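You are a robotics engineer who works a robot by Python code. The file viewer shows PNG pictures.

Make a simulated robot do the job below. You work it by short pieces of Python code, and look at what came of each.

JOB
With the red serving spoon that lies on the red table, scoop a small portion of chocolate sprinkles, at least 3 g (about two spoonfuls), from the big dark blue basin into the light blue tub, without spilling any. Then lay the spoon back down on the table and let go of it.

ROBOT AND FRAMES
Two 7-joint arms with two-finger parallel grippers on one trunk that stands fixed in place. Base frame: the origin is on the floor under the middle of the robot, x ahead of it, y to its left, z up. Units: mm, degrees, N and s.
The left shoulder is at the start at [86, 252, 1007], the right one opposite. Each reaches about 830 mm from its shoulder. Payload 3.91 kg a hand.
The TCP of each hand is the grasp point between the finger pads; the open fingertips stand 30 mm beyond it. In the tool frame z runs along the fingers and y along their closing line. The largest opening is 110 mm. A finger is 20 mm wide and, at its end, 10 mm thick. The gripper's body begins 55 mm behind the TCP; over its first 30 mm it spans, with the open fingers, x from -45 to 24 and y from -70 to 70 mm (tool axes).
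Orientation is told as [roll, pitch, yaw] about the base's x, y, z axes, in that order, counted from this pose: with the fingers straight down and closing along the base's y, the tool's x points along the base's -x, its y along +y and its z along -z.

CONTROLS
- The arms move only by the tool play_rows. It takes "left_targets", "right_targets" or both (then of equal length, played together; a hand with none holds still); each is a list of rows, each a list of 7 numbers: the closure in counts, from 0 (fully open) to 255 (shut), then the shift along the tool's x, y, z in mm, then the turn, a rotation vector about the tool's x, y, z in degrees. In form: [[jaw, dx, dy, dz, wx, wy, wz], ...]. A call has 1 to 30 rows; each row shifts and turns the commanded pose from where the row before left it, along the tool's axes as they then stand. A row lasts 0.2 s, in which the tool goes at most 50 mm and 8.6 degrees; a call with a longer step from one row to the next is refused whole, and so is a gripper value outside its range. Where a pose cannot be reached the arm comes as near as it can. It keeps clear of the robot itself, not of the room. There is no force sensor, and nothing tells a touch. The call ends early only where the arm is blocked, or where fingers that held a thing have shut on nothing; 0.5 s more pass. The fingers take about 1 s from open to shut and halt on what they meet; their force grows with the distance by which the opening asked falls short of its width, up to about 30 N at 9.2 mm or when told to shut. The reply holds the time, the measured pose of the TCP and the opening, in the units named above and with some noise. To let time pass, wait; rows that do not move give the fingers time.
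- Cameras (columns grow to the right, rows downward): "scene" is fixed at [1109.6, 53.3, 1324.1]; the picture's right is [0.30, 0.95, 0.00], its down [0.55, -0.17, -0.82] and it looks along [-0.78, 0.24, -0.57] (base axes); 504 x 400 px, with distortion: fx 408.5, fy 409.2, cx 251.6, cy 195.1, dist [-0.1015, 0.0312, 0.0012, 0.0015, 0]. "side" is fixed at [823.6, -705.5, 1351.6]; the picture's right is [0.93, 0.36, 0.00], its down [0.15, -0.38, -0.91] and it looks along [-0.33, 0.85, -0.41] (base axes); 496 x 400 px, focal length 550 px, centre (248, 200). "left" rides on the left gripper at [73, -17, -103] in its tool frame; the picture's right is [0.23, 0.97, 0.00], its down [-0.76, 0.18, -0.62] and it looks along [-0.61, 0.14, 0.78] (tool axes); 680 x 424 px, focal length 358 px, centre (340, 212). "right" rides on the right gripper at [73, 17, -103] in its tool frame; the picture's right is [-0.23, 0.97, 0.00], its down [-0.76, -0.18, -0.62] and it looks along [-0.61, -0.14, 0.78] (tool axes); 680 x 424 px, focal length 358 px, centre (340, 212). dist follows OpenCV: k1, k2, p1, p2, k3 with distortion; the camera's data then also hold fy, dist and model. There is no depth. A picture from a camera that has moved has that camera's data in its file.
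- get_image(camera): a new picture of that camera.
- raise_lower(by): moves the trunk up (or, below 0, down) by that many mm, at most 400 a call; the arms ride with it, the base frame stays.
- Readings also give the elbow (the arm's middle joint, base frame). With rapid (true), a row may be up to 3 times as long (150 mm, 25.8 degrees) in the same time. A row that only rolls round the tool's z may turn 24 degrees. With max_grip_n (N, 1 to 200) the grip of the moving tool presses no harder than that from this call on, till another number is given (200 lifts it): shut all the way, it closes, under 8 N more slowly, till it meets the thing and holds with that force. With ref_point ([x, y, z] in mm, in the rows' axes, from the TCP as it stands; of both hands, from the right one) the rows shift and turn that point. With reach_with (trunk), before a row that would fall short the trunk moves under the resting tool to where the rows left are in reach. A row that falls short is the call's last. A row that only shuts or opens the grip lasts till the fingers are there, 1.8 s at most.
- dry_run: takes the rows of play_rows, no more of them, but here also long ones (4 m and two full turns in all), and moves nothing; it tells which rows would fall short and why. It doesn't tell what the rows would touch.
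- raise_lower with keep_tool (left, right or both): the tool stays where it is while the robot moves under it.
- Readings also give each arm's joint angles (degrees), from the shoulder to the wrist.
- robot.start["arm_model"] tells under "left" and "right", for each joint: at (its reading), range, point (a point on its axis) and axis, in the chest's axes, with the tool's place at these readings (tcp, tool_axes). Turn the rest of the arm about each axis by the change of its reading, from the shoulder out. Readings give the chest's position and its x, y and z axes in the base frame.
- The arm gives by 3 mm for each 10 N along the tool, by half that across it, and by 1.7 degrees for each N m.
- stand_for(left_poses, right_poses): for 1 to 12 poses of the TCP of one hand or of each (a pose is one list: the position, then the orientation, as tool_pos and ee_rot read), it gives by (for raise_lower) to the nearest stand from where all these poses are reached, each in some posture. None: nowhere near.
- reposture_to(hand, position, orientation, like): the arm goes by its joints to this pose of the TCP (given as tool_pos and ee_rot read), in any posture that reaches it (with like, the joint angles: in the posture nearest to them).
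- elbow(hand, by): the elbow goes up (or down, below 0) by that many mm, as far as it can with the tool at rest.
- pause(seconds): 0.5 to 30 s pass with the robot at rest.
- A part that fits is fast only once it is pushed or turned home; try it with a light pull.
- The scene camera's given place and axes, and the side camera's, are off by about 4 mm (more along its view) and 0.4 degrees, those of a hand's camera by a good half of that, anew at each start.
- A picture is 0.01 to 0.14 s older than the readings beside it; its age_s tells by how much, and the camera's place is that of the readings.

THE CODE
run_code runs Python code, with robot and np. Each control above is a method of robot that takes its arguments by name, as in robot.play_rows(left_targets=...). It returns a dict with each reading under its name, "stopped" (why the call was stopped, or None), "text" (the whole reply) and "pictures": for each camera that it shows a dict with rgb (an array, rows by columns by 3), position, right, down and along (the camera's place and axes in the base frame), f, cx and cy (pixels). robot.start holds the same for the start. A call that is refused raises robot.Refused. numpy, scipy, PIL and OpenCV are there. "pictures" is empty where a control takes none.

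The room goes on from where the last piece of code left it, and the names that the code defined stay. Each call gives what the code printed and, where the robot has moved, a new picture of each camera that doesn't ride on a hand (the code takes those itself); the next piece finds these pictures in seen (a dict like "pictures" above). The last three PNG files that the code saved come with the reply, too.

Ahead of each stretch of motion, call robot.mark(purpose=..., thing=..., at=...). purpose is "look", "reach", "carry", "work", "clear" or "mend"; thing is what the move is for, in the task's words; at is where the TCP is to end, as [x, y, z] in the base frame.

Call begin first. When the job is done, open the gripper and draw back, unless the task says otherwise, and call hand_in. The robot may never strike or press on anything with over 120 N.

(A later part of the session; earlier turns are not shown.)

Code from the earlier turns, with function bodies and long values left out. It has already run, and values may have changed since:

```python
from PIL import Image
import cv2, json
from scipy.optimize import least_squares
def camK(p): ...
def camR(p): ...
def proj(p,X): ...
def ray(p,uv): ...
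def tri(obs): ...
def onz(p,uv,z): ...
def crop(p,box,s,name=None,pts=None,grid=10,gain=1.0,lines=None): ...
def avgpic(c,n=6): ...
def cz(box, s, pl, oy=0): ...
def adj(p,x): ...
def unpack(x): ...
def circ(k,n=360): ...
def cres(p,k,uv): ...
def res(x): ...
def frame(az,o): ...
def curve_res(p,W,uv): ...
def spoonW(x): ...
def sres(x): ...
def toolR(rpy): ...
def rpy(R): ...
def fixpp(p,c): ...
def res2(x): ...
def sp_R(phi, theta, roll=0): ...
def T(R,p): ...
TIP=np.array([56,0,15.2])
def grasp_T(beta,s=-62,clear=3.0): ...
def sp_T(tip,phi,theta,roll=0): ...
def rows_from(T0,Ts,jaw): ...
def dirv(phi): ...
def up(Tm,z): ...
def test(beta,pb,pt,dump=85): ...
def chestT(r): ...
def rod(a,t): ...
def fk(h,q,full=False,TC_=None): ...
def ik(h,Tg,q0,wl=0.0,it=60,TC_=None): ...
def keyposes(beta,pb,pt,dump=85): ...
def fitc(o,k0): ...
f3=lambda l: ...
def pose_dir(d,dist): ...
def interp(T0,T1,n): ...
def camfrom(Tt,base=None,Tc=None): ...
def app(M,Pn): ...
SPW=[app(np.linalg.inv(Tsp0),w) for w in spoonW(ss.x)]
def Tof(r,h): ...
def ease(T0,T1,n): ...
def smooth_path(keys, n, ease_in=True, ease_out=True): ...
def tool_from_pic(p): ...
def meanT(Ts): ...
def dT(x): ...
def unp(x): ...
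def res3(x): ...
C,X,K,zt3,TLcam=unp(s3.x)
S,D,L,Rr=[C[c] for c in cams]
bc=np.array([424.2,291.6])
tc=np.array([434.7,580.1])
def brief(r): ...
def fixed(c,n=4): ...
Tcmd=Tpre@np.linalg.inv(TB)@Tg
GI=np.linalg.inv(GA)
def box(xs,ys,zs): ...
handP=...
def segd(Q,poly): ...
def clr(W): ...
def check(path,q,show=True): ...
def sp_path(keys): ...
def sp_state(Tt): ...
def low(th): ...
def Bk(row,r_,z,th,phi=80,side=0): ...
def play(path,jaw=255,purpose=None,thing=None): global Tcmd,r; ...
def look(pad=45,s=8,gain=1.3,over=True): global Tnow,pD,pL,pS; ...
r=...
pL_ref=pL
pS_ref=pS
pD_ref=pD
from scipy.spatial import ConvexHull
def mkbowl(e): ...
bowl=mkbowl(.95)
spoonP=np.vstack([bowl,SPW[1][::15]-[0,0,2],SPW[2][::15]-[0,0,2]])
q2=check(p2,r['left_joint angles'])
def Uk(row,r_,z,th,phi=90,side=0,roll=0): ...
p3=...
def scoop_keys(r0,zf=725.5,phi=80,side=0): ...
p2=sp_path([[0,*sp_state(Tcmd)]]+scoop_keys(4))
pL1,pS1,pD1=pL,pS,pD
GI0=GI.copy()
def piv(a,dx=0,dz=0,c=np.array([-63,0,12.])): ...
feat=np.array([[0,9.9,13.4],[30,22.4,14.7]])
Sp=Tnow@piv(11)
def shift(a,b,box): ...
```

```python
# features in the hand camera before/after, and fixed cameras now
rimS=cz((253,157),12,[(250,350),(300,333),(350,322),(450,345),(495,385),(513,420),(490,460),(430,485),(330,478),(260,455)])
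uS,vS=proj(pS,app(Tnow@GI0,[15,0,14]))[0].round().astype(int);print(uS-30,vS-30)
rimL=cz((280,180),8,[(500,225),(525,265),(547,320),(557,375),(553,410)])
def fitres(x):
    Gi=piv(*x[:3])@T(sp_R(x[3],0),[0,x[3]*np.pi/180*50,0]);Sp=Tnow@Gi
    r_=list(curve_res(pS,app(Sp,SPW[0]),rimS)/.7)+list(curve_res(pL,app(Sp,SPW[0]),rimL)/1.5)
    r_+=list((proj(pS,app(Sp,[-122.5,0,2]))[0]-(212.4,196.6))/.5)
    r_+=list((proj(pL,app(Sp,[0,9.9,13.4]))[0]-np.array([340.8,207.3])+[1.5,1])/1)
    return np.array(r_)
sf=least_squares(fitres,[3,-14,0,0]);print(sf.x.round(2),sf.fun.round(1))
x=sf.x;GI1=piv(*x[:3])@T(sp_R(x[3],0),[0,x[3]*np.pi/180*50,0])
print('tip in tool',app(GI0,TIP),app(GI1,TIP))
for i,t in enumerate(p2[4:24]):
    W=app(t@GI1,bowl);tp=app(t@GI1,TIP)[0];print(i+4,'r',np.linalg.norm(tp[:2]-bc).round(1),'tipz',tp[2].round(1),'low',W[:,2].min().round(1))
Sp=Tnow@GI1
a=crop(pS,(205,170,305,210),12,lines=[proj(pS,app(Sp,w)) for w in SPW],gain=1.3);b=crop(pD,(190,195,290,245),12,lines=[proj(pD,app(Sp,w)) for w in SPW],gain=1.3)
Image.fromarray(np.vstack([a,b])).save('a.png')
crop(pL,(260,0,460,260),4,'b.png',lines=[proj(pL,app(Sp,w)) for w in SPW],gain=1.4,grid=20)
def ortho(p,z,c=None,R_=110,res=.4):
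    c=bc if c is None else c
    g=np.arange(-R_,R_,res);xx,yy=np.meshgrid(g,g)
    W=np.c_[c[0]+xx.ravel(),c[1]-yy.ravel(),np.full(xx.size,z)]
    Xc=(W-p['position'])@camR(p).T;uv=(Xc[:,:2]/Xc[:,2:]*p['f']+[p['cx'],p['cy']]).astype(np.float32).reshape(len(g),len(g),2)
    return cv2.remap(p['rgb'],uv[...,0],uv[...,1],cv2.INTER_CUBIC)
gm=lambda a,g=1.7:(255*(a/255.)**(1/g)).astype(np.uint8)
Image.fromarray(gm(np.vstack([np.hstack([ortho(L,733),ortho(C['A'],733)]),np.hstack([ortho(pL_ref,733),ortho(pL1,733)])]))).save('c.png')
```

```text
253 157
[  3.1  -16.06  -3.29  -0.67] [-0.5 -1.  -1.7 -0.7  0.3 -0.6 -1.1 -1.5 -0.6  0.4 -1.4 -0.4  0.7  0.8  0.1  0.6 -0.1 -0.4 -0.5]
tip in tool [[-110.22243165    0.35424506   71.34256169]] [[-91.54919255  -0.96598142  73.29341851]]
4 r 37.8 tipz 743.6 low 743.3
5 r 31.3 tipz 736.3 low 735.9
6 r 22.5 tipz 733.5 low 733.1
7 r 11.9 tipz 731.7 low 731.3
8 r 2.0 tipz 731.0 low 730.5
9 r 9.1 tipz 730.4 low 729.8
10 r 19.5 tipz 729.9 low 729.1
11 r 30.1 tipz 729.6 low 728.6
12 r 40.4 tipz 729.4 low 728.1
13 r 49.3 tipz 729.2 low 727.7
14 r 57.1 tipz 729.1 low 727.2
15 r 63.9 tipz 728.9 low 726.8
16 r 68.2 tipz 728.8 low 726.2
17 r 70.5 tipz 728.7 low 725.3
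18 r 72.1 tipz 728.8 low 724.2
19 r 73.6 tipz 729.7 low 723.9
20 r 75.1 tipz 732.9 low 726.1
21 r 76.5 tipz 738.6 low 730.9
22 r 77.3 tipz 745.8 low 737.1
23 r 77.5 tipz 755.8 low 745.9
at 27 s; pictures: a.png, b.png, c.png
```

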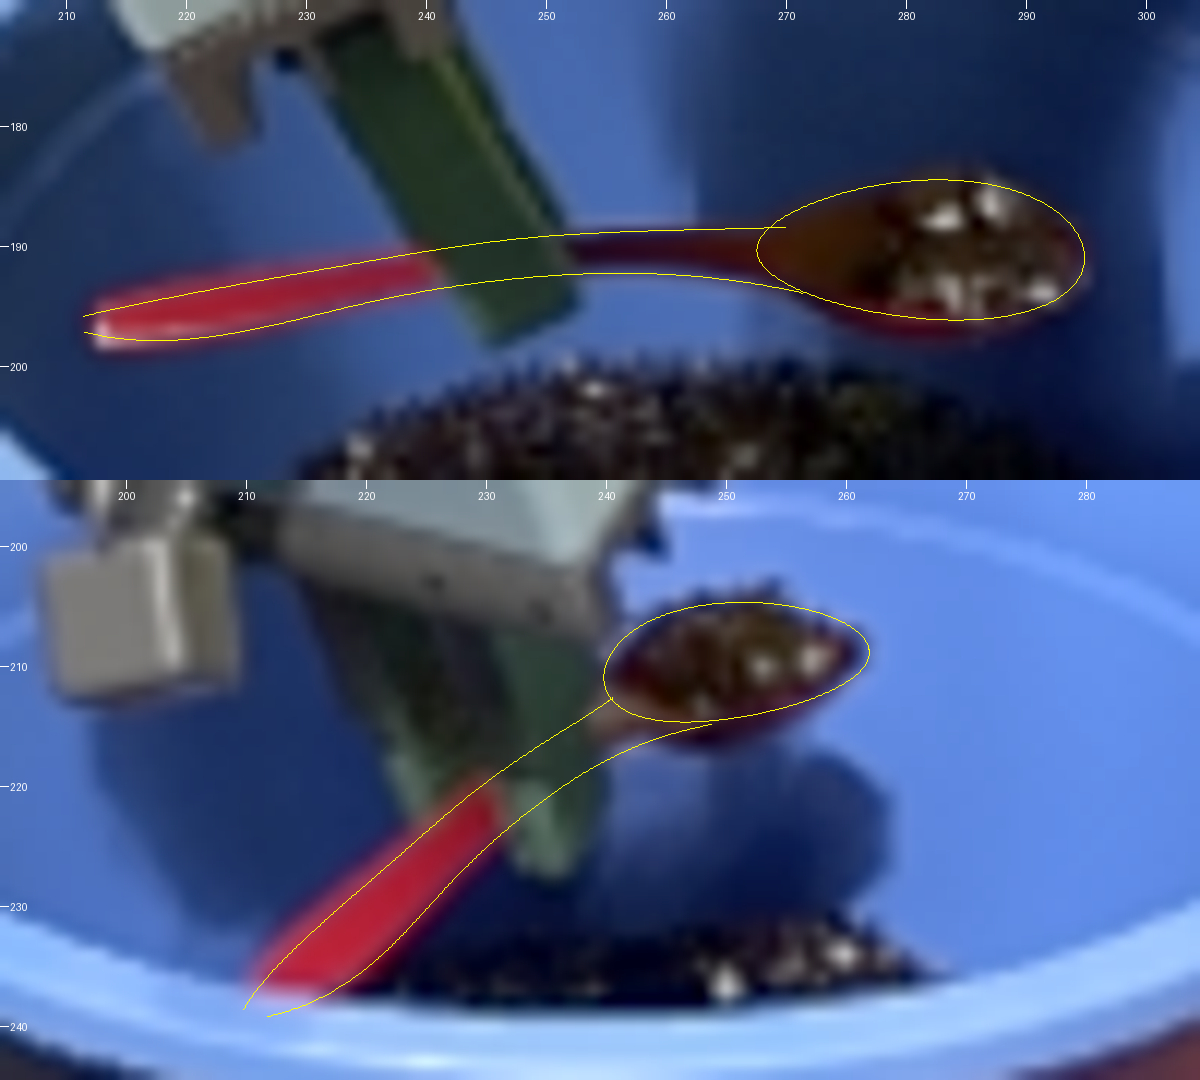

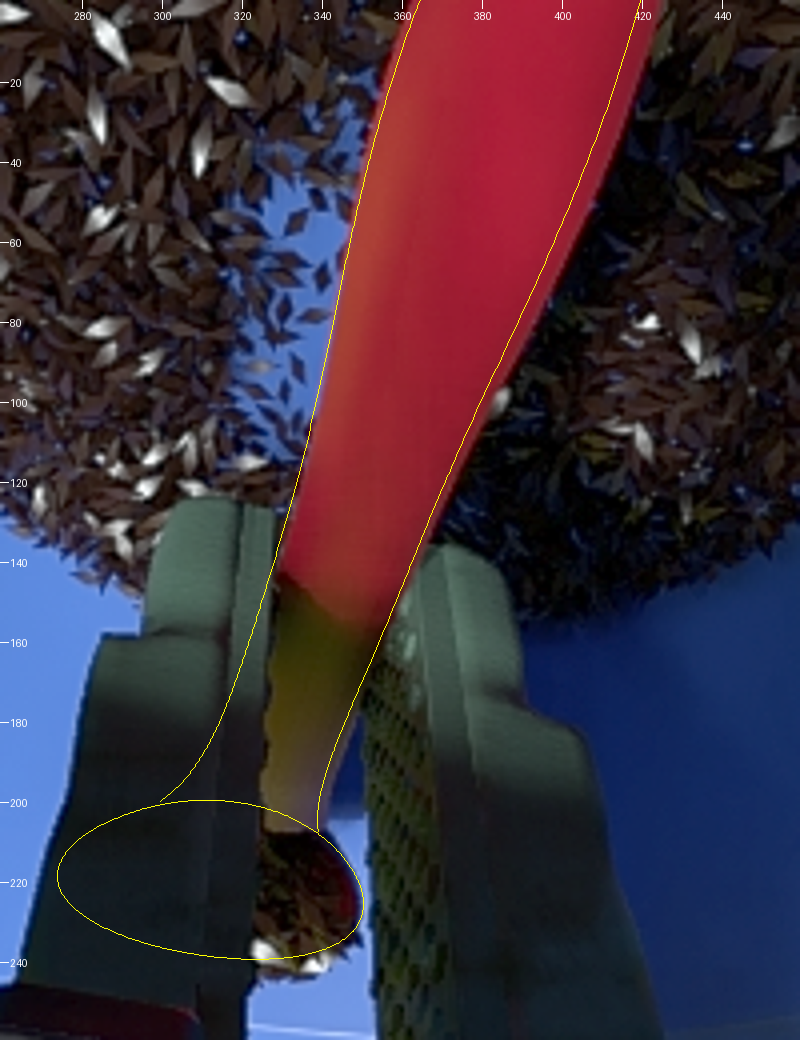

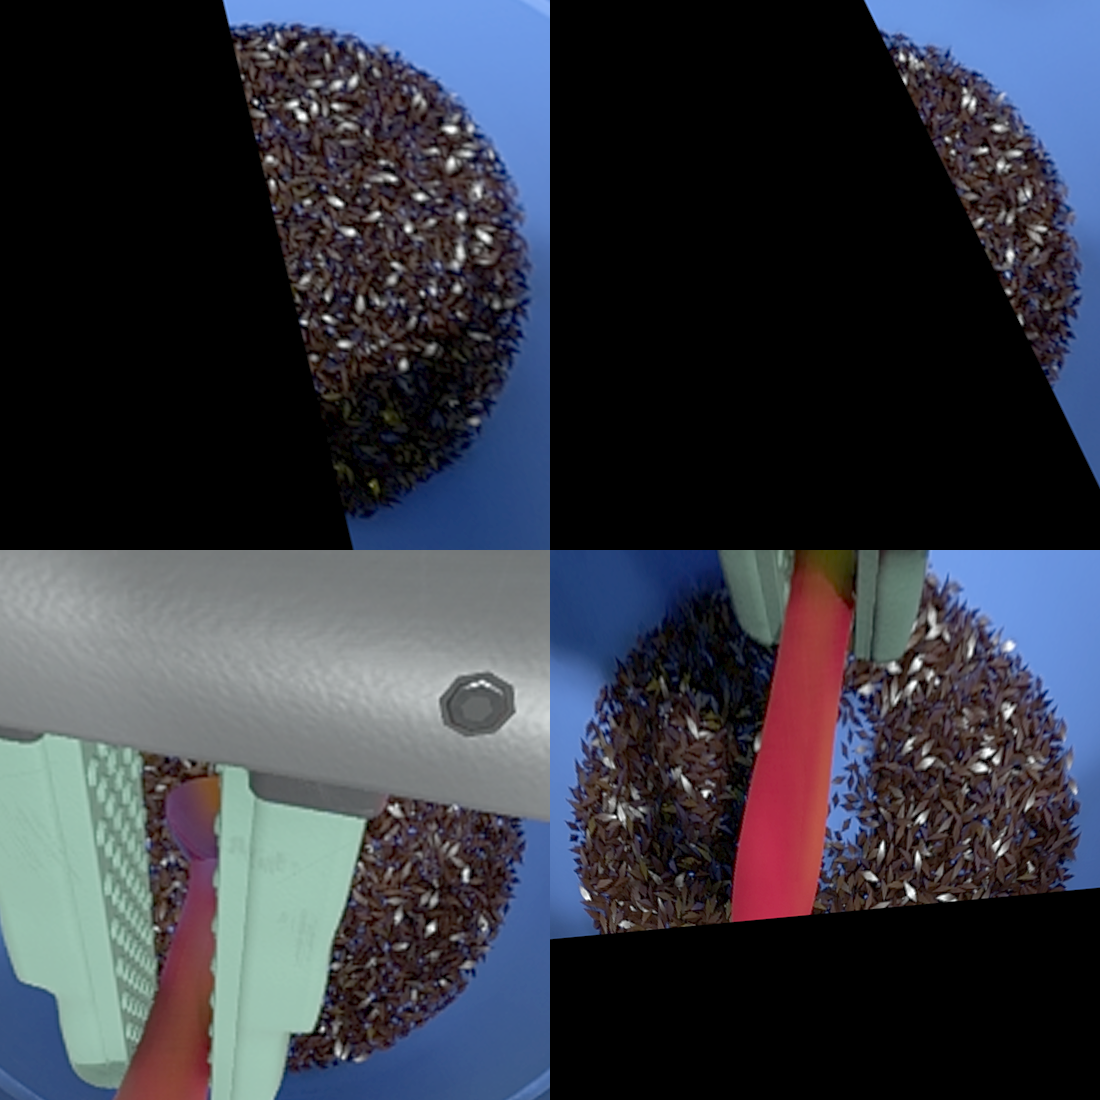

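```python
GI=GI1;GA=np.linalg.inv(GI)
s_now=sp_state(Tcmd);print(np.round(s_now,1))
p3=sp_path([[0,*s_now],[5,439,388,888,79.5,-3,0],[10,438,480,897,85,-3,0],Uk(16,22,893,-2,93)])
q3=check(p3,r['left_joint angles']);print(np.abs(rows_from(Tcmd,p3,255)).max(0))
pour=lambda r0:[Uk(r0+3,42,862,12,95),Uk(r0+6,36,822,31,96),Uk(r0+10,8,796,57,97),Uk(r0+15,-18,790,86,98)]
p4=sp_path([[0,*sp_state(p3[-1])]]+pour(0))
q4=check(p4,q3);print(np.abs(rows_from(p3[-1],p4,255)).max(0))
```

```text
[437.4 359.3 825.3  79.3   3.1  -0. ]
0 tip [438. 361. 831.] th 2 spoon [ 22.  112.1 817.2] hand [ 59. 200. 825.] q [ 130.   40. -119.  125.   77.  -92.  165.] 0.0 elb 1149.0 cups 249
1 tip [438. 365. 846.] th 1 spoon [ 30.9 107.7 831.1] hand [ 65. 196. 837.] q [ 132.   40. -119.  125.   78.  -94.  165.] 0.0 elb 1156.0 cups 254
2 tip [438. 372. 864.] th -1 spoon [ 40.7 104.1 845.9] hand [ 73. 191. 851.] q [ 133.   40. -119.  126.   80.  -96.  164.] 0.0 elb 1164.0 cups 259
3 tip [439. 379. 879.] th -2 spoon [ 51.1 101.  856.9] hand [ 81. 185. 864.] q [ 135.   41. -119.  126.   80.  -98.  163.] 0.0 elb 1172.0 cups 262
4 tip [439. 388. 888.] th -3 spoon [ 60.4  95.3 863.5] hand [ 86. 179. 872.] q [ 136.   42. -119.  127.   80.  -99.  162.] 0.0 elb 1176.0 cups 262
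5 tip [439. 400. 891.] th -3 spoon [ 53.7  85.2 866.4] hand [ 89. 168. 874.] q [ 137.   44. -119.  127.   80.  -99.  161.] 0.0 elb 1177.0 cups 260
6 tip [439. 417. 893.] th -3 spoon [ 44.8  71.2 868.9] hand [ 92. 153. 877.] q [ 138.   47. -120.  127.   79.  -99.  159.] 0.0 elb 1176.0 cups 257
7 tip [439. 438. 895.] th -3 spoon [ 37.2  56.  870.8] hand [ 91. 134. 879.] q [ 139.   50. -121.  126.   78.  -99.  156.] 0.0 elb 1175.0 cups 252
8 tip [438. 459. 897.] th -3 spoon [ 35.   41.8 872. ] hand [ 76. 115. 880.] q [ 140.   54. -122.  126.   77.  -99.  154.] 0.0 elb 1173.0 cups 248
9 tip [438. 480. 897.] th -3 spoon [ 35.7  31.  872.5] hand [ 62.  96. 881.] q [ 141.   57. -123.  125.   76.  -99.  151.] 0.0 elb 1171.0 cups 245
10 tip [437. 502. 897.] th -3 spoon [ 40.4  25.2 872.4] hand [ 50.  76. 880.] q [ 141.   60. -124.  123.   75.  -99.  148.] 0.0 elb 1167.0 cups 240
11 tip [437. 529. 896.] th -3 spoon [ 43.6  27.9 872.2] hand [ 37.  55. 880.] q [ 142.   63. -125.  121.   74.  -98.  145.] 0.0 elb 1163.0 cups 231
12 tip [436. 556. 895.] th -3 spoon [ 37.4  34.5 872. ] hand [ 35.  38. 880.] q [ 143.   66. -125.  119.   72.  -98.  141.] 0.0 elb 1158.0 cups 224
13 tip [435. 579. 894.] th -2 spoon [ 30.8  32.2 871.8] hand [ 40.  26. 879.] q [ 143.   69. -126.  116.   71.  -97.  138.] 0.0 elb 1154.0 cups 219
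14 tip [434. 596. 893.] th -2 spoon [ 27.6  28.6 871.7] hand [ 51.  24. 879.] q [ 144.   70. -126.  114.   71.  -97.  136.] 0.0 elb 1151.0 cups 216
15 tip [434. 602. 893.] th -2 spoon [ 26.9  27.  871.6] hand [ 55.  25. 878.] q [ 144.   71. -126.  114.   71.  -97.  135.] 0.0 elb 1150.0 cups 215
[255.          22.66618896   2.25525097  14.23027221   0.90661922   1.8055758    1.50821104]
0 tip [433. 607. 888.] th 0 spoon [ 28.8  26.1 872.5] hand [ 59.  26. 878.] q [ 144.   72. -126.  113.   72.  -95.  133.] 0.0 elb 1148.0 cups 212
1 tip [432. 617. 875.] th 6 spoon [ 33.2  25.5 862.8] hand [ 65.  31. 876.] q [ 145.   75. -125.  110.   75.  -92.  128.] 0.0 elb 1142.0 cups 207
2 tip [431. 622. 862.] th 12 spoon [ 38.6  26.9 852. ] hand [ 70.  34. 875.] q [ 145.   78. -124.  107.   79.  -90.  124.] 0.0 elb 1137.0 cups 203
3 tip [431. 621. 848.] th 18 spoon [ 42.5  27.8 840.7] hand [ 70.  34. 872.] q [ 145.   80. -123.  104.   83.  -87.  120.] 0.0 elb 1133.0 cups 200
4 tip [431. 619. 834.] th 24 spoon [ 47.   28.9 828.4] hand [ 70.  34. 870.] q [ 145.   82. -122.  101.   89.  -84.  115.] 0.0 elb 1128.0 cups 196
5 tip [431. 616. 822.] th 31 spoon [ 54.1  32.9 818.6] hand [ 72.  35. 869.] q [ 144.   83. -122.   98.   95.  -82.  110.] 0.0 elb 1124.0 cups 194
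6 tip [431. 611. 813.] th 38 spoon [ 62.6  38.7 811.5] hand [ 73.  37. 869.] q [ 144.   84. -121.   94.  101.  -81.  104.] 0.0 elb 1122.0 cups 189
7 tip [432. 603. 806.] th 44 spoon [ 70.1  43.8 804.8] hand [ 74.  39. 869.] q [ 143.   85. -121.   90.  108.  -80.   99.] 0.0 elb 1120.0 cups 184
8 tip [433. 595. 800.] th 51 spoon [ 77.5  48.6 799.1] hand [ 76.  41. 870.] q [ 142.   85. -121.   86.  115.  -80.   94.] 0.0 elb 1118.0 cups 180
9 tip [434. 588. 796.] th 57 spoon [ 85.5  54.3 795.6] hand [ 80.  45. 873.] q [ 141.   85. -121.   81.  122.  -81.   88.] 0.0 elb 1117.0 cups 173
10 tip [435. 582. 794.] th 64 spoon [ 94.8  61.3 793.7] hand [ 86.  52. 876.] q [ 139.   84. -122.   76.  131.  -83.   82.] 0.0 elb 1116.0 cups 164
11 tip [435. 575. 792.] th 72 spoon [102.   62.4 792.2] hand [ 95.  60. 879.] q [ 136.   83. -123.   69.  141.  -85.   75.] 0.0 elb 1115.0 cups 154
12 tip [436. 568. 791.] th 79 spoon [100.1  59.5 790.9] hand [102.  67. 881.] q [ 132.   80. -123.   61.  151.  -89.   69.] 0.0 elb 1113.0 cups 144
13 tip [437. 564. 790.] th 84 spoon [ 98.6  57.3 790.2] hand [107.  58. 881.] q [ 128.   78. -124.   55.  158.  -93.   64.] 0.0 elb 1108.0 cups 135
14 tip [437. 562. 790.] th 86 spoon [ 98.   56.4 789.9] hand [109.  54. 881.] q [ 126.   77. -124.   53.  161.  -95.   62.] 0.0 elb 1106.0 cups 132
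[255.          10.23654903   1.13532459   6.90444776   0.39957328   7.68424513   0.78358508]
at 27 s; pictures: none, as the robot has not moved
```

```python
def carry_pour(s):
    return sp_path([[0,*s],[5,(s[0]+439)/2,388,888,(s[3]+80)/2,-3,0],[10,438,487,897,85,-3,0],Uk(15,18,893,-2,93)]+pour(15))
p3=carry_pour(s_now)
print(np.min([clr(app(t@GI,spoonP)) for t in p3],0),np.min([clr(app(t,handP)) for t in p3],0),np.abs(rows_from(Tcmd,p3,255)).max(0))
play(p3,purpose='work',thing='pour the spoonful of chocolate sprinkles into the light blue tub')
look(over=True)
```

```text
[ 21.91882082  25.14951917 789.905188  ] [ 35.03389327  24.01635344 825.39824191] [255.          21.72897253   2.40018482  13.51311      0.95277126   7.68424513   1.57747761]
{'stopped': None, 'time_s': 33.4, 'left_tool_pos': [437.4, 576.8, 907.2], 'left_ee_rot': [0.3, 57.5, 98.3], 'left_opening': 12.1, 'left_joint angles': [119.1, 77.2, -114.4, 51.7, 158.4, -96.0, 63.5], 'left_elbow': [170.6, 571.4, 1096.2], "left joints allow a turn about the tool's z of": [240.0, -110.0], 'chest position': [51.0, 0.1, 1122.2]}
cmd [435.  575.  906.6] [ 0.5 57.6 98.6]
spoon [439.4 563.7 791.2  96.2  85.9  -1.7]
at 33 s; pictures: scene, side, a.png, b.png
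```

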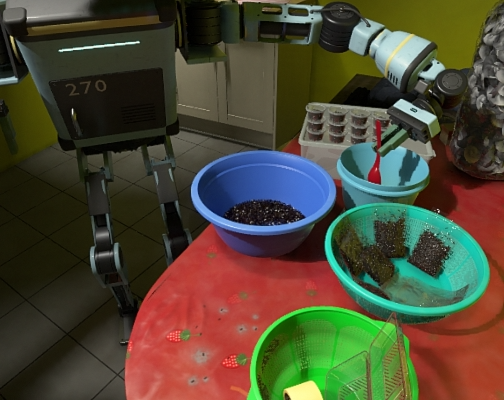

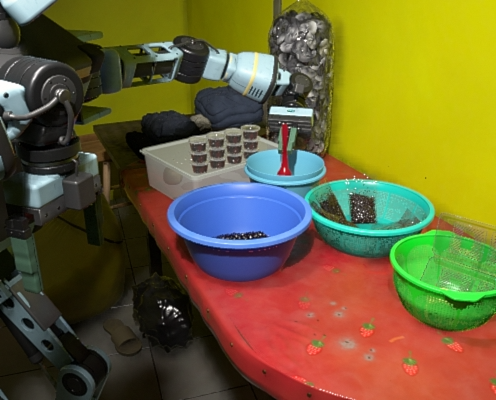

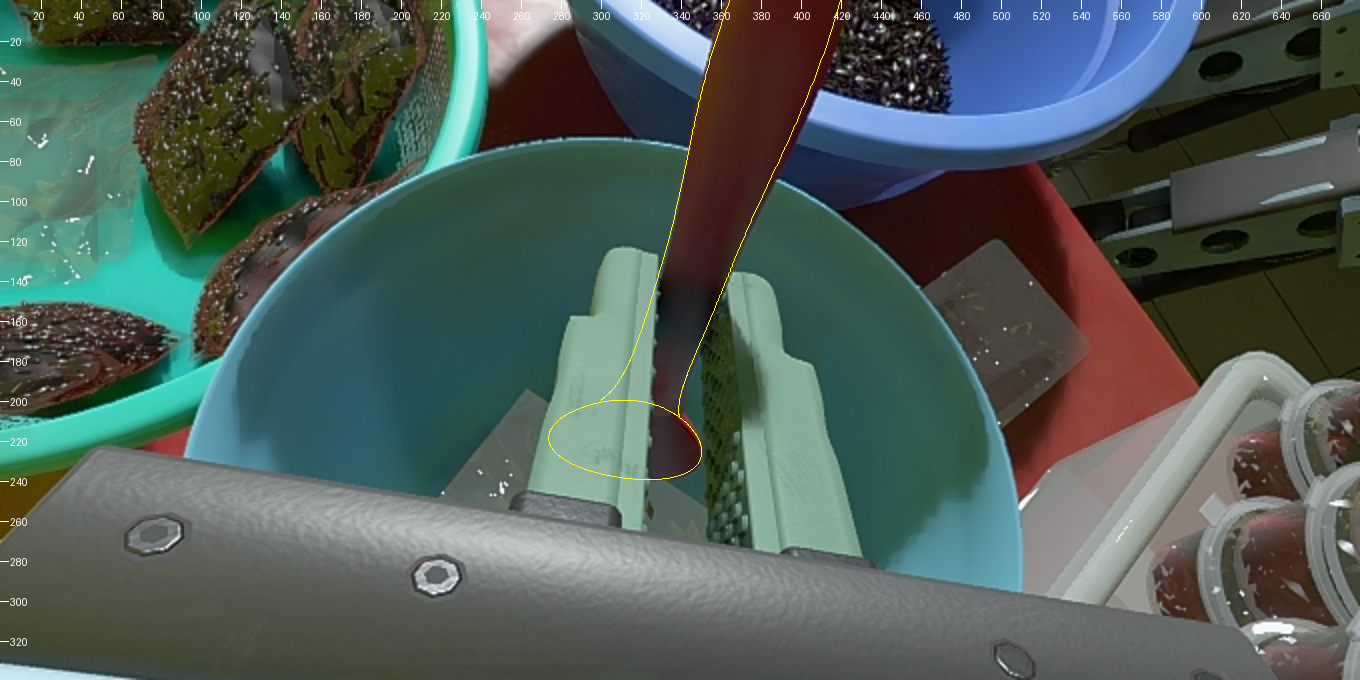

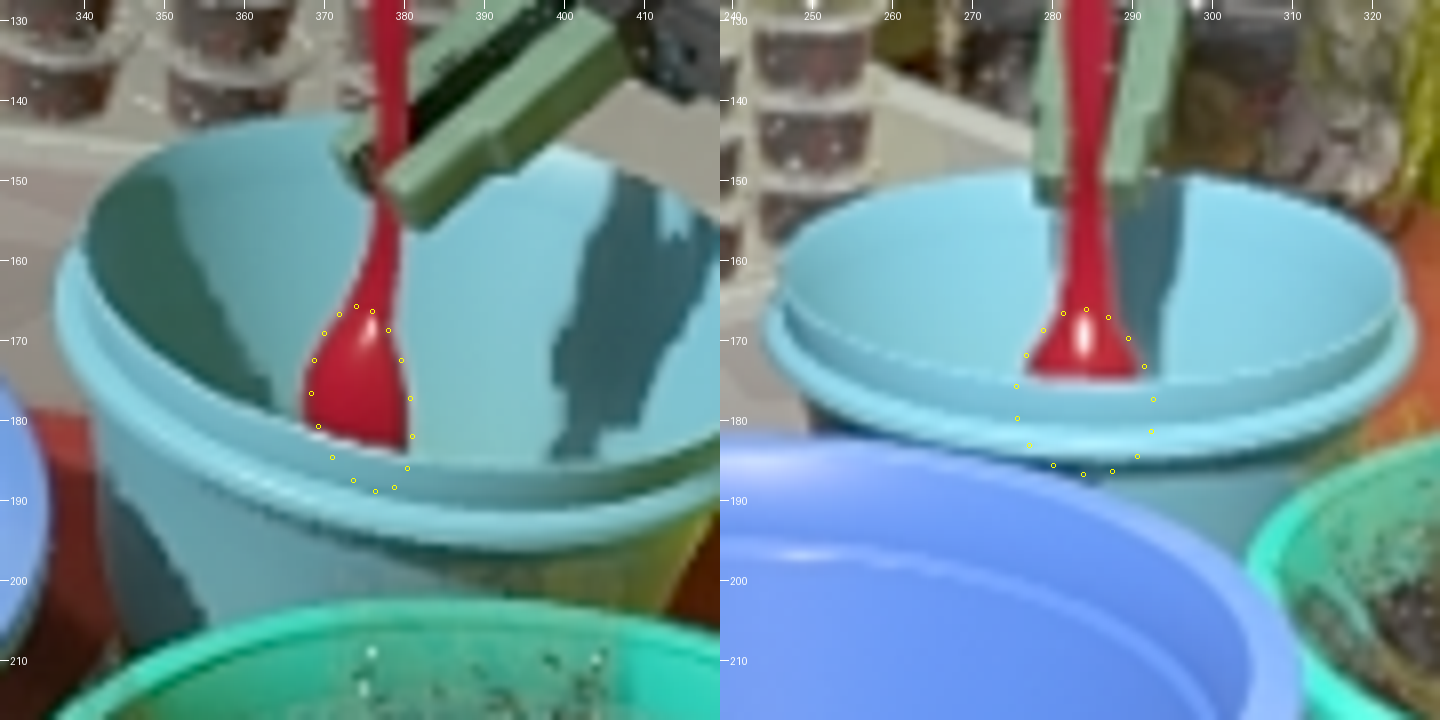

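```python
pL2=pL
mask=np.zeros((424,680),np.uint8)
for poly in [[(0,250),(45,222),(255,250),(425,275),(620,312),(680,400),(680,424),(0,424)],[(262,250),(283,157),(295,157),(302,122),(329,124),(340,70),(358,0),(426,0),(405,70),(368,134),(386,138),(391,175),(407,180),(430,280)]]:
    cv2.fillPoly(mask,[np.array(poly,np.int32)],1)
g=np.array([[x,y,730] for x in range(-70,71,10) for y in range(-70,71,10) if x*x+y*y<72**2],float);wg=np.exp(-((g[:,0])**2+(g[:,1]-25)**2)/2/40**2);g[:,:2]+=tc
def vis(Tt):
    M=Tt@TLcam;Xc=(g-M[:3,3])@M[:3,:3];uv=(Xc[:,:2]/Xc[:,2:]*358.3+[339.5,211.5]).round().astype(int)
    ok=(uv[:,0]>=0)&(uv[:,0]<680)&(uv[:,1]>=0)&(uv[:,1]<424)
    ok&=mask[np.clip(uv[:,1],0,423),np.clip(uv[:,0],0,679)]==0
    t=(855-730)/(M[2,3]-730);ok&=np.linalg.norm((g+(M[:3,3]-g)*t)[:,:2]-tc,axis=1)<99
    return (ok*wg).sum()/wg.sum()
for th in (30,40,50,60):
    best=sorted([(round(vis(sp_T([tc[0]+dx,tc[1]+dy,878],ph,th,ro)@GA),2),dx,dy,ph,ro) for dx in(-50,-25,0,25,50) for dy in(-50,-25,0,25) for ph in(60,75,90,100) for ro in (-15,0,15)],reverse=True)
    print(th,best[:4],[b for b in best if b[4]==0][:3])
```

```text
30 [(np.float64(1.0), -50, 25, 100, 15), (np.float64(1.0), -50, 25, 90, 15), (np.float64(1.0), -50, 25, 75, 15), (np.float64(0.99), -50, 0, 100, 15)] [(np.float64(0.89), -50, 25, 100, 0), (np.float64(0.89), -50, 25, 90, 0), (np.float64(0.86), -50, 25, 75, 0)]
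40 [(np.float64(0.97), -50, 25, 100, 15), (np.float64(0.97), -50, 25, 90, 15), (np.float64(0.97), -50, 25, 75, 15), (np.float64(0.94), -50, 0, 100, 15)] [(np.float64(0.82), -50, 25, 100, 0), (np.float64(0.8), -50, 25, 90, 0), (np.float64(0.79), -50, 25, 75, 0)]
50 [(np.float64(0.94), -50, 25, 100, 15), (np.float64(0.93), -50, 25, 90, 15), (np.float64(0.93), -50, 25, 75, 15), (np.float64(0.92), -50, 0, 100, 15)] [(np.float64(0.75), -50, 25, 100, 0), (np.float64(0.75), -50, -25, 100, 0), (np.float64(0.74), -50, 25, 90, 0)]
60 [(np.float64(0.88), -50, 25, 100, 15), (np.float64(0.85), -50, 25, 90, 15), (np.float64(0.74), -50, 25, 75, 15), (np.float64(0.71), -50, 0, 100, 15)] [(np.float64(0.7), -50, 25, 100, 0), (np.float64(0.7), -50, 25, 90, 0), (np.float64(0.7), -50, 25, 75, 0)]
at 33 s; pictures: none, as the robot has not moved
```

```python
gg=np.arange(-110,110,.4);xx,yy=np.meshgrid(gg,-gg);rr_=np.hypot(xx,yy);aa=np.degrees(np.arctan2(yy,xx))
lin=lambda a:(a/255.)**2.2
for p,(a0,a1) in [(L,(-20,85)),(pL_ref,(-45,0))]:
    o_=lin(ortho(p,733).astype(float));b=o_[...,2]-o_[...,0]*.75
    ref=b[(rr_>104)&(aa>a0)&(aa<a1)&(rr_<110)].mean()
    print([(k,round(float(np.clip(b[(rr_>k)&(rr_<k+5)&(aa>a0)&(aa<a1)&(o_[...,0]<.06)],0,9).mean()/ref),3)) for k in range(10,105,5)])
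crop(pL2,(220,0,620,220),3,'a.png',gain=1.8)
dif=lambda a,b:np.clip(128+2*(a['rgb'].astype(int)-b['rgb']),0,255).astype(np.uint8)
crop(pS,(120,130,440,400),4,'b.png',grid=0,gain=1.3)
```

```text
[(10, 0.005), (15, 0.001), (20, 0.002), (25, 0.007), (30, 0.004), (35, 0.003), (40, 0.001), (45, 0.005), (50, 0.003), (55, 0.004), (60, 0.004), (65, 0.004), (70, 0.005), (75, 0.005), (80, 0.003), (85, 0.003), (90, 0.01), (95, 0.082), (100, 0.72)]
[(10, nan), (15, nan), (20, nan), (25, nan), (30, 0.124), (35, 0.021), (40, 0.019), (45, 0.008), (50, 0.016), (55, 0.008), (60, 0.008), (65, 0.006), (70, 0.003), (75, 0.007), (80, 0.009), (85, 0.006), (90, 0.022), (95, 0.271), (100, 0.991)]
at 33 s; pictures: a.png, b.png
```

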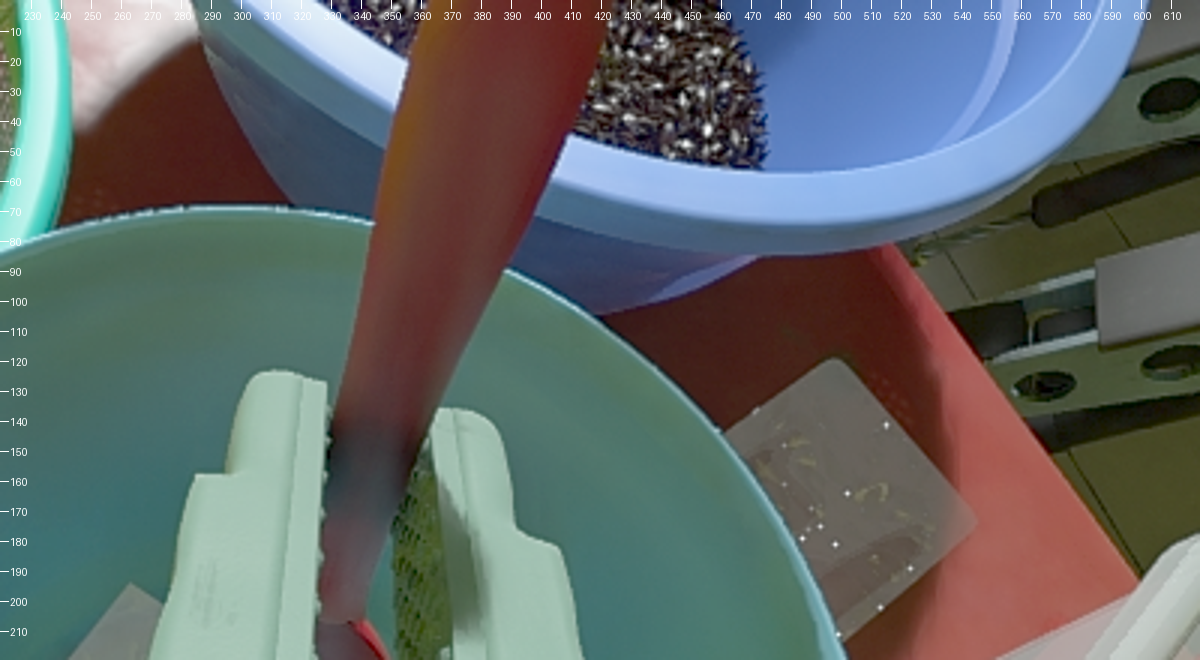

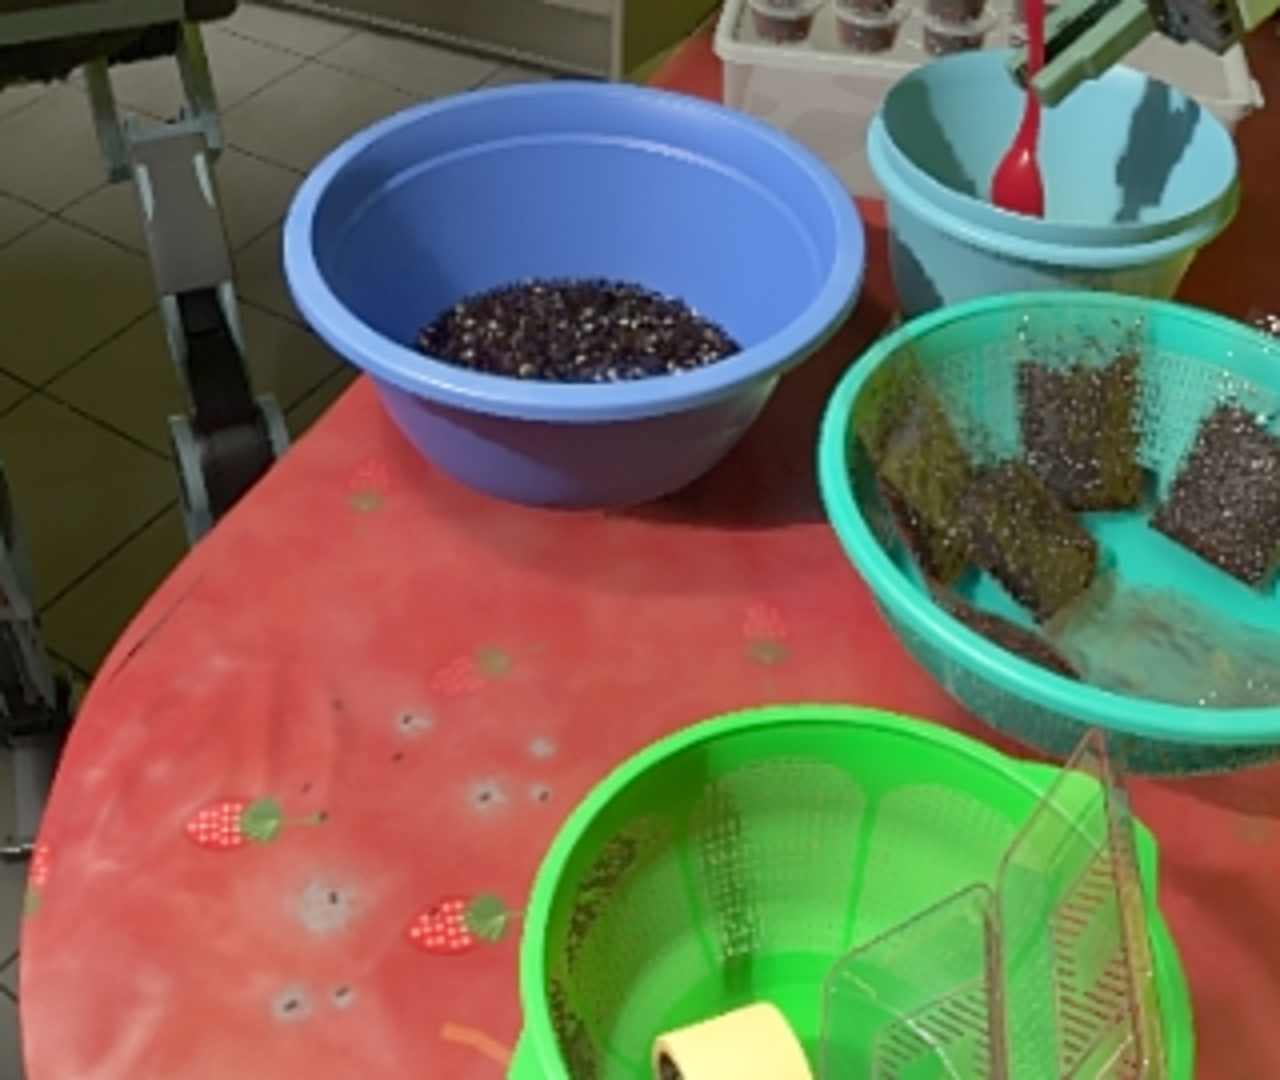

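```python
s_now=[*sp_state(Tcmd)[:3],98,86,0]
p5=sp_path([[0,*s_now],[5,436,545,872,92,66,0],[8,434,480,886,86,57,0],[12,434,385,878,80,54,0]])
q5=check(p5,r['left_joint angles'],False);print(q5.round(),np.min([clr(app(t@GI,spoonP)) for t in p5],0),np.min([clr(app(t,handP)) for t in p5],0),np.abs(rows_from(Tcmd,p5,255)).max(0))
play(p5,purpose='carry',thing='red serving spoon back to the big dark blue basin')
look(over=False);pL3=pL
Image.fromarray(gm(np.hstack([ortho(pL1,726,R_=105,res=.3),ortho(pL3,726,R_=105,res=.3)]))).save('c.png')
```

```text
[ 141.   76. -108.  112.  120.  -81.  114.] [ 38.37398092  30.62869371 797.30629028] [109.98432094  63.79506963 888.32620495] [255.          27.52323573   2.66198909  18.29617058   1.14188367   5.23699077   1.8281195 ]
{'stopped': None, 'time_s': 36.2, 'left_tool_pos': [425.6, 333.5, 983.2], 'left_ee_rot': [0.2, 25.7, 80.5], 'left_opening': 12.1, 'left_joint angles': [138.5, 76.4, -105.2, 112.2, 119.2, -81.1, 114.4], 'left_elbow': [169.1, 568.0, 1138.3], "left joints allow a turn about the tool's z of": [290.0, -60.0], 'chest position': [51.2, 0.4, 1122.4]}
cmd [424.7 335.  983.7] [ 0.1 25.6 80.4]
spoon [434.  383.7 877.4  80.3  54.1   0.2]
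at 36 s; pictures: scene, side, a.png, b.png, c.png
```

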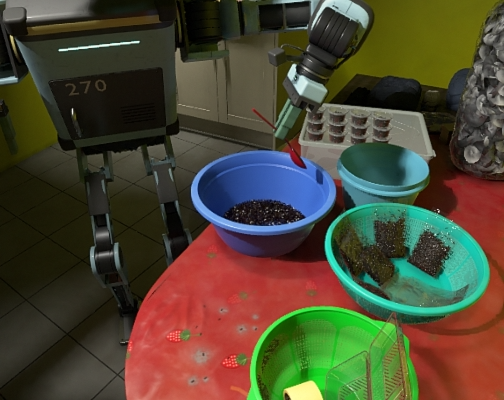

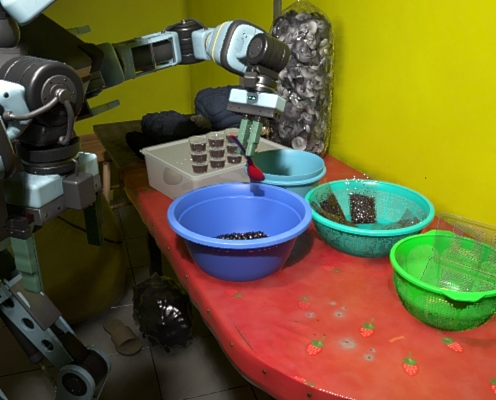

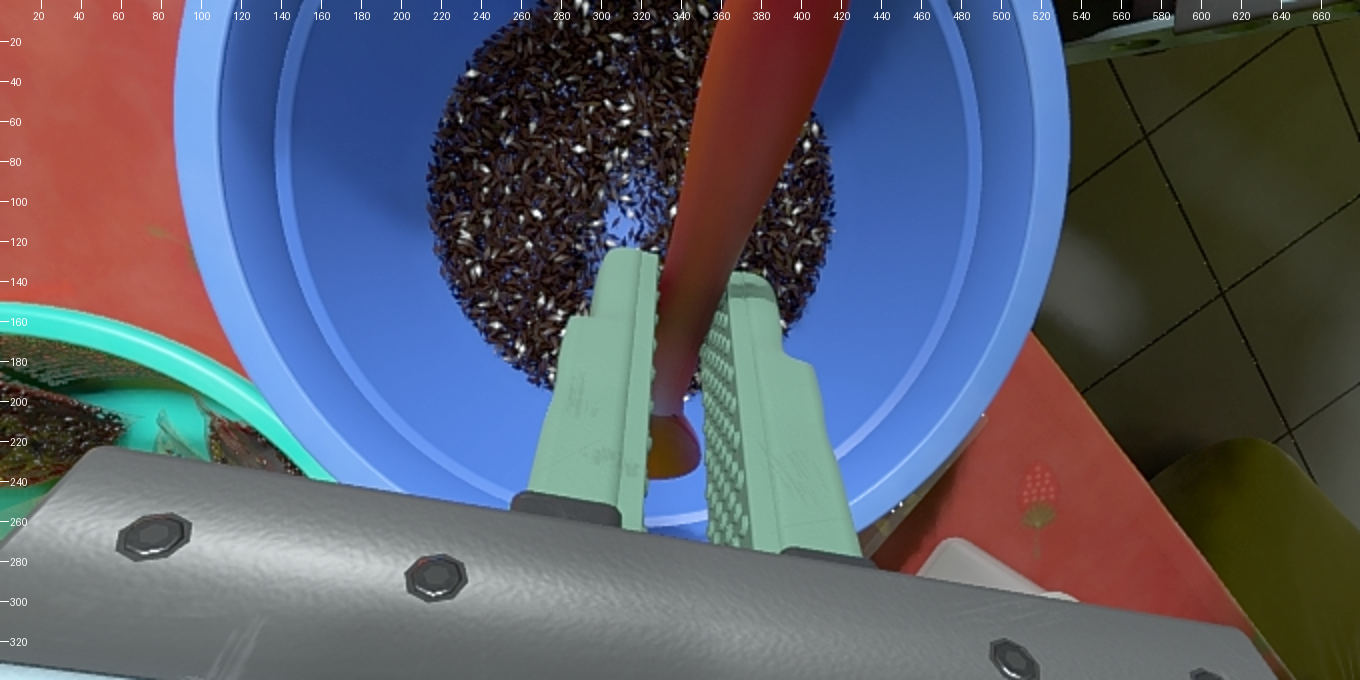

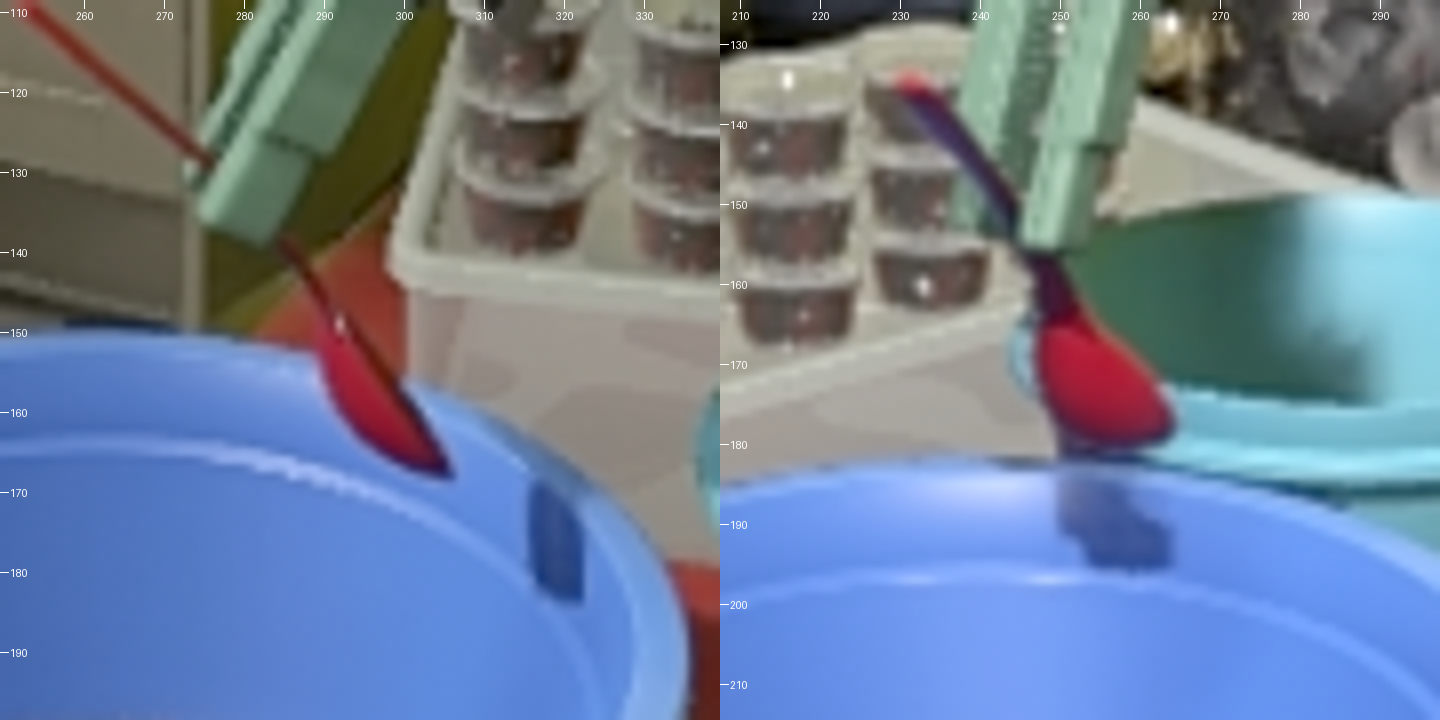

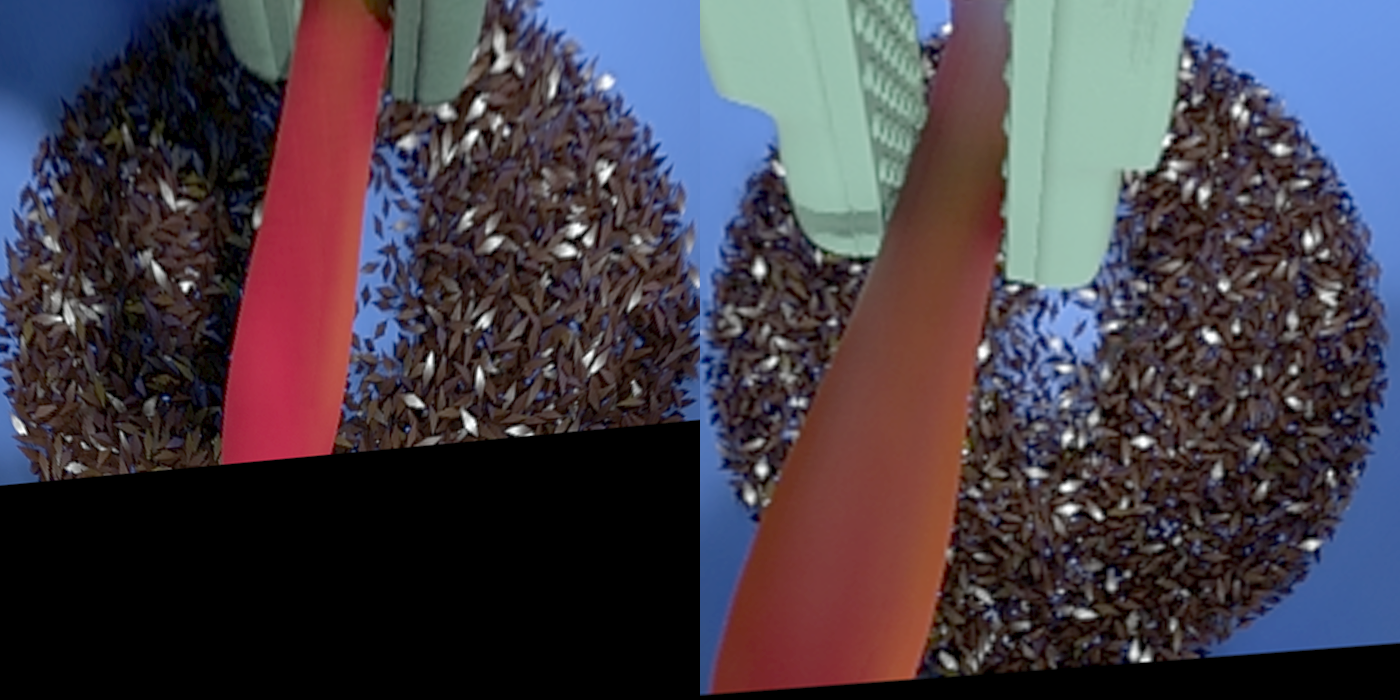

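```python
c_=bc+[5,5]
Image.fromarray(gm(np.hstack([ortho(pL1,726,c_,R_=28,res=.08),ortho(pL3,726,c_,R_=28,res=.08)]),1.4)).save('a.png')
def blue(o): o=o.astype(np.float32);return o[...,2]-o[...,0]
for z in np.arange(718,734,1.):
    a=blue(ortho(pL1,z,bc+[9,7],R_=14,res=.25));b=blue(ortho(pL3,z,bc+[9,7],R_=14,res=.25))
    t=a[16:96,32:88];m=cv2.matchTemplate(b[16:96,16:104],t,cv2.TM_CCOEFF_NORMED)
    print(z,m.max().round(2),(m.argmax()-16)*.25)
# rim consistency of both views
print('rim fit L3',cres(pL3,K['basin_in'],cz((0,0),2,[(228,20),(219,130),(240,270),(300,390),(1025,30),(1034,150),(1005,300),(935,420),(860,490)])).round(1))
Sp=Tnow@GI;ims=[]
for p in (pS,pD):
    u,v=proj(p,app(Sp,[28,0,10]))[0].round().astype(int);w=proj(p,app(Sp,bowl));h=ConvexHull(w).vertices
    ims.append(np.array(crop(p,(u-18,v-18,u+18,v+18),18,lines=[w[np.r_[h,h[0]]]],gain=1.3)))
Image.fromarray(np.hstack(ims)).save('b.png')
```

```text
718.0 0.17 0.25
719.0 0.21 0.5
720.0 0.28 0.5
721.0 0.38 0.25
722.0 0.51 0.0
723.0 0.64 -0.25
724.0 0.76 -0.25
725.0 0.86 -0.25
726.0 0.9 -0.25
727.0 0.86 -0.25
728.0 0.75 0.0
729.0 0.61 0.0
730.0 0.49 0.25
731.0 0.41 0.5
732.0 0.38 4.0
733.0 0.42 4.0
rim fit L3 [2.9 4.2 2.7 2.2 1.7 4.3 4.9 5.4 5.5]
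at 36 s; pictures: a.png, b.png
```

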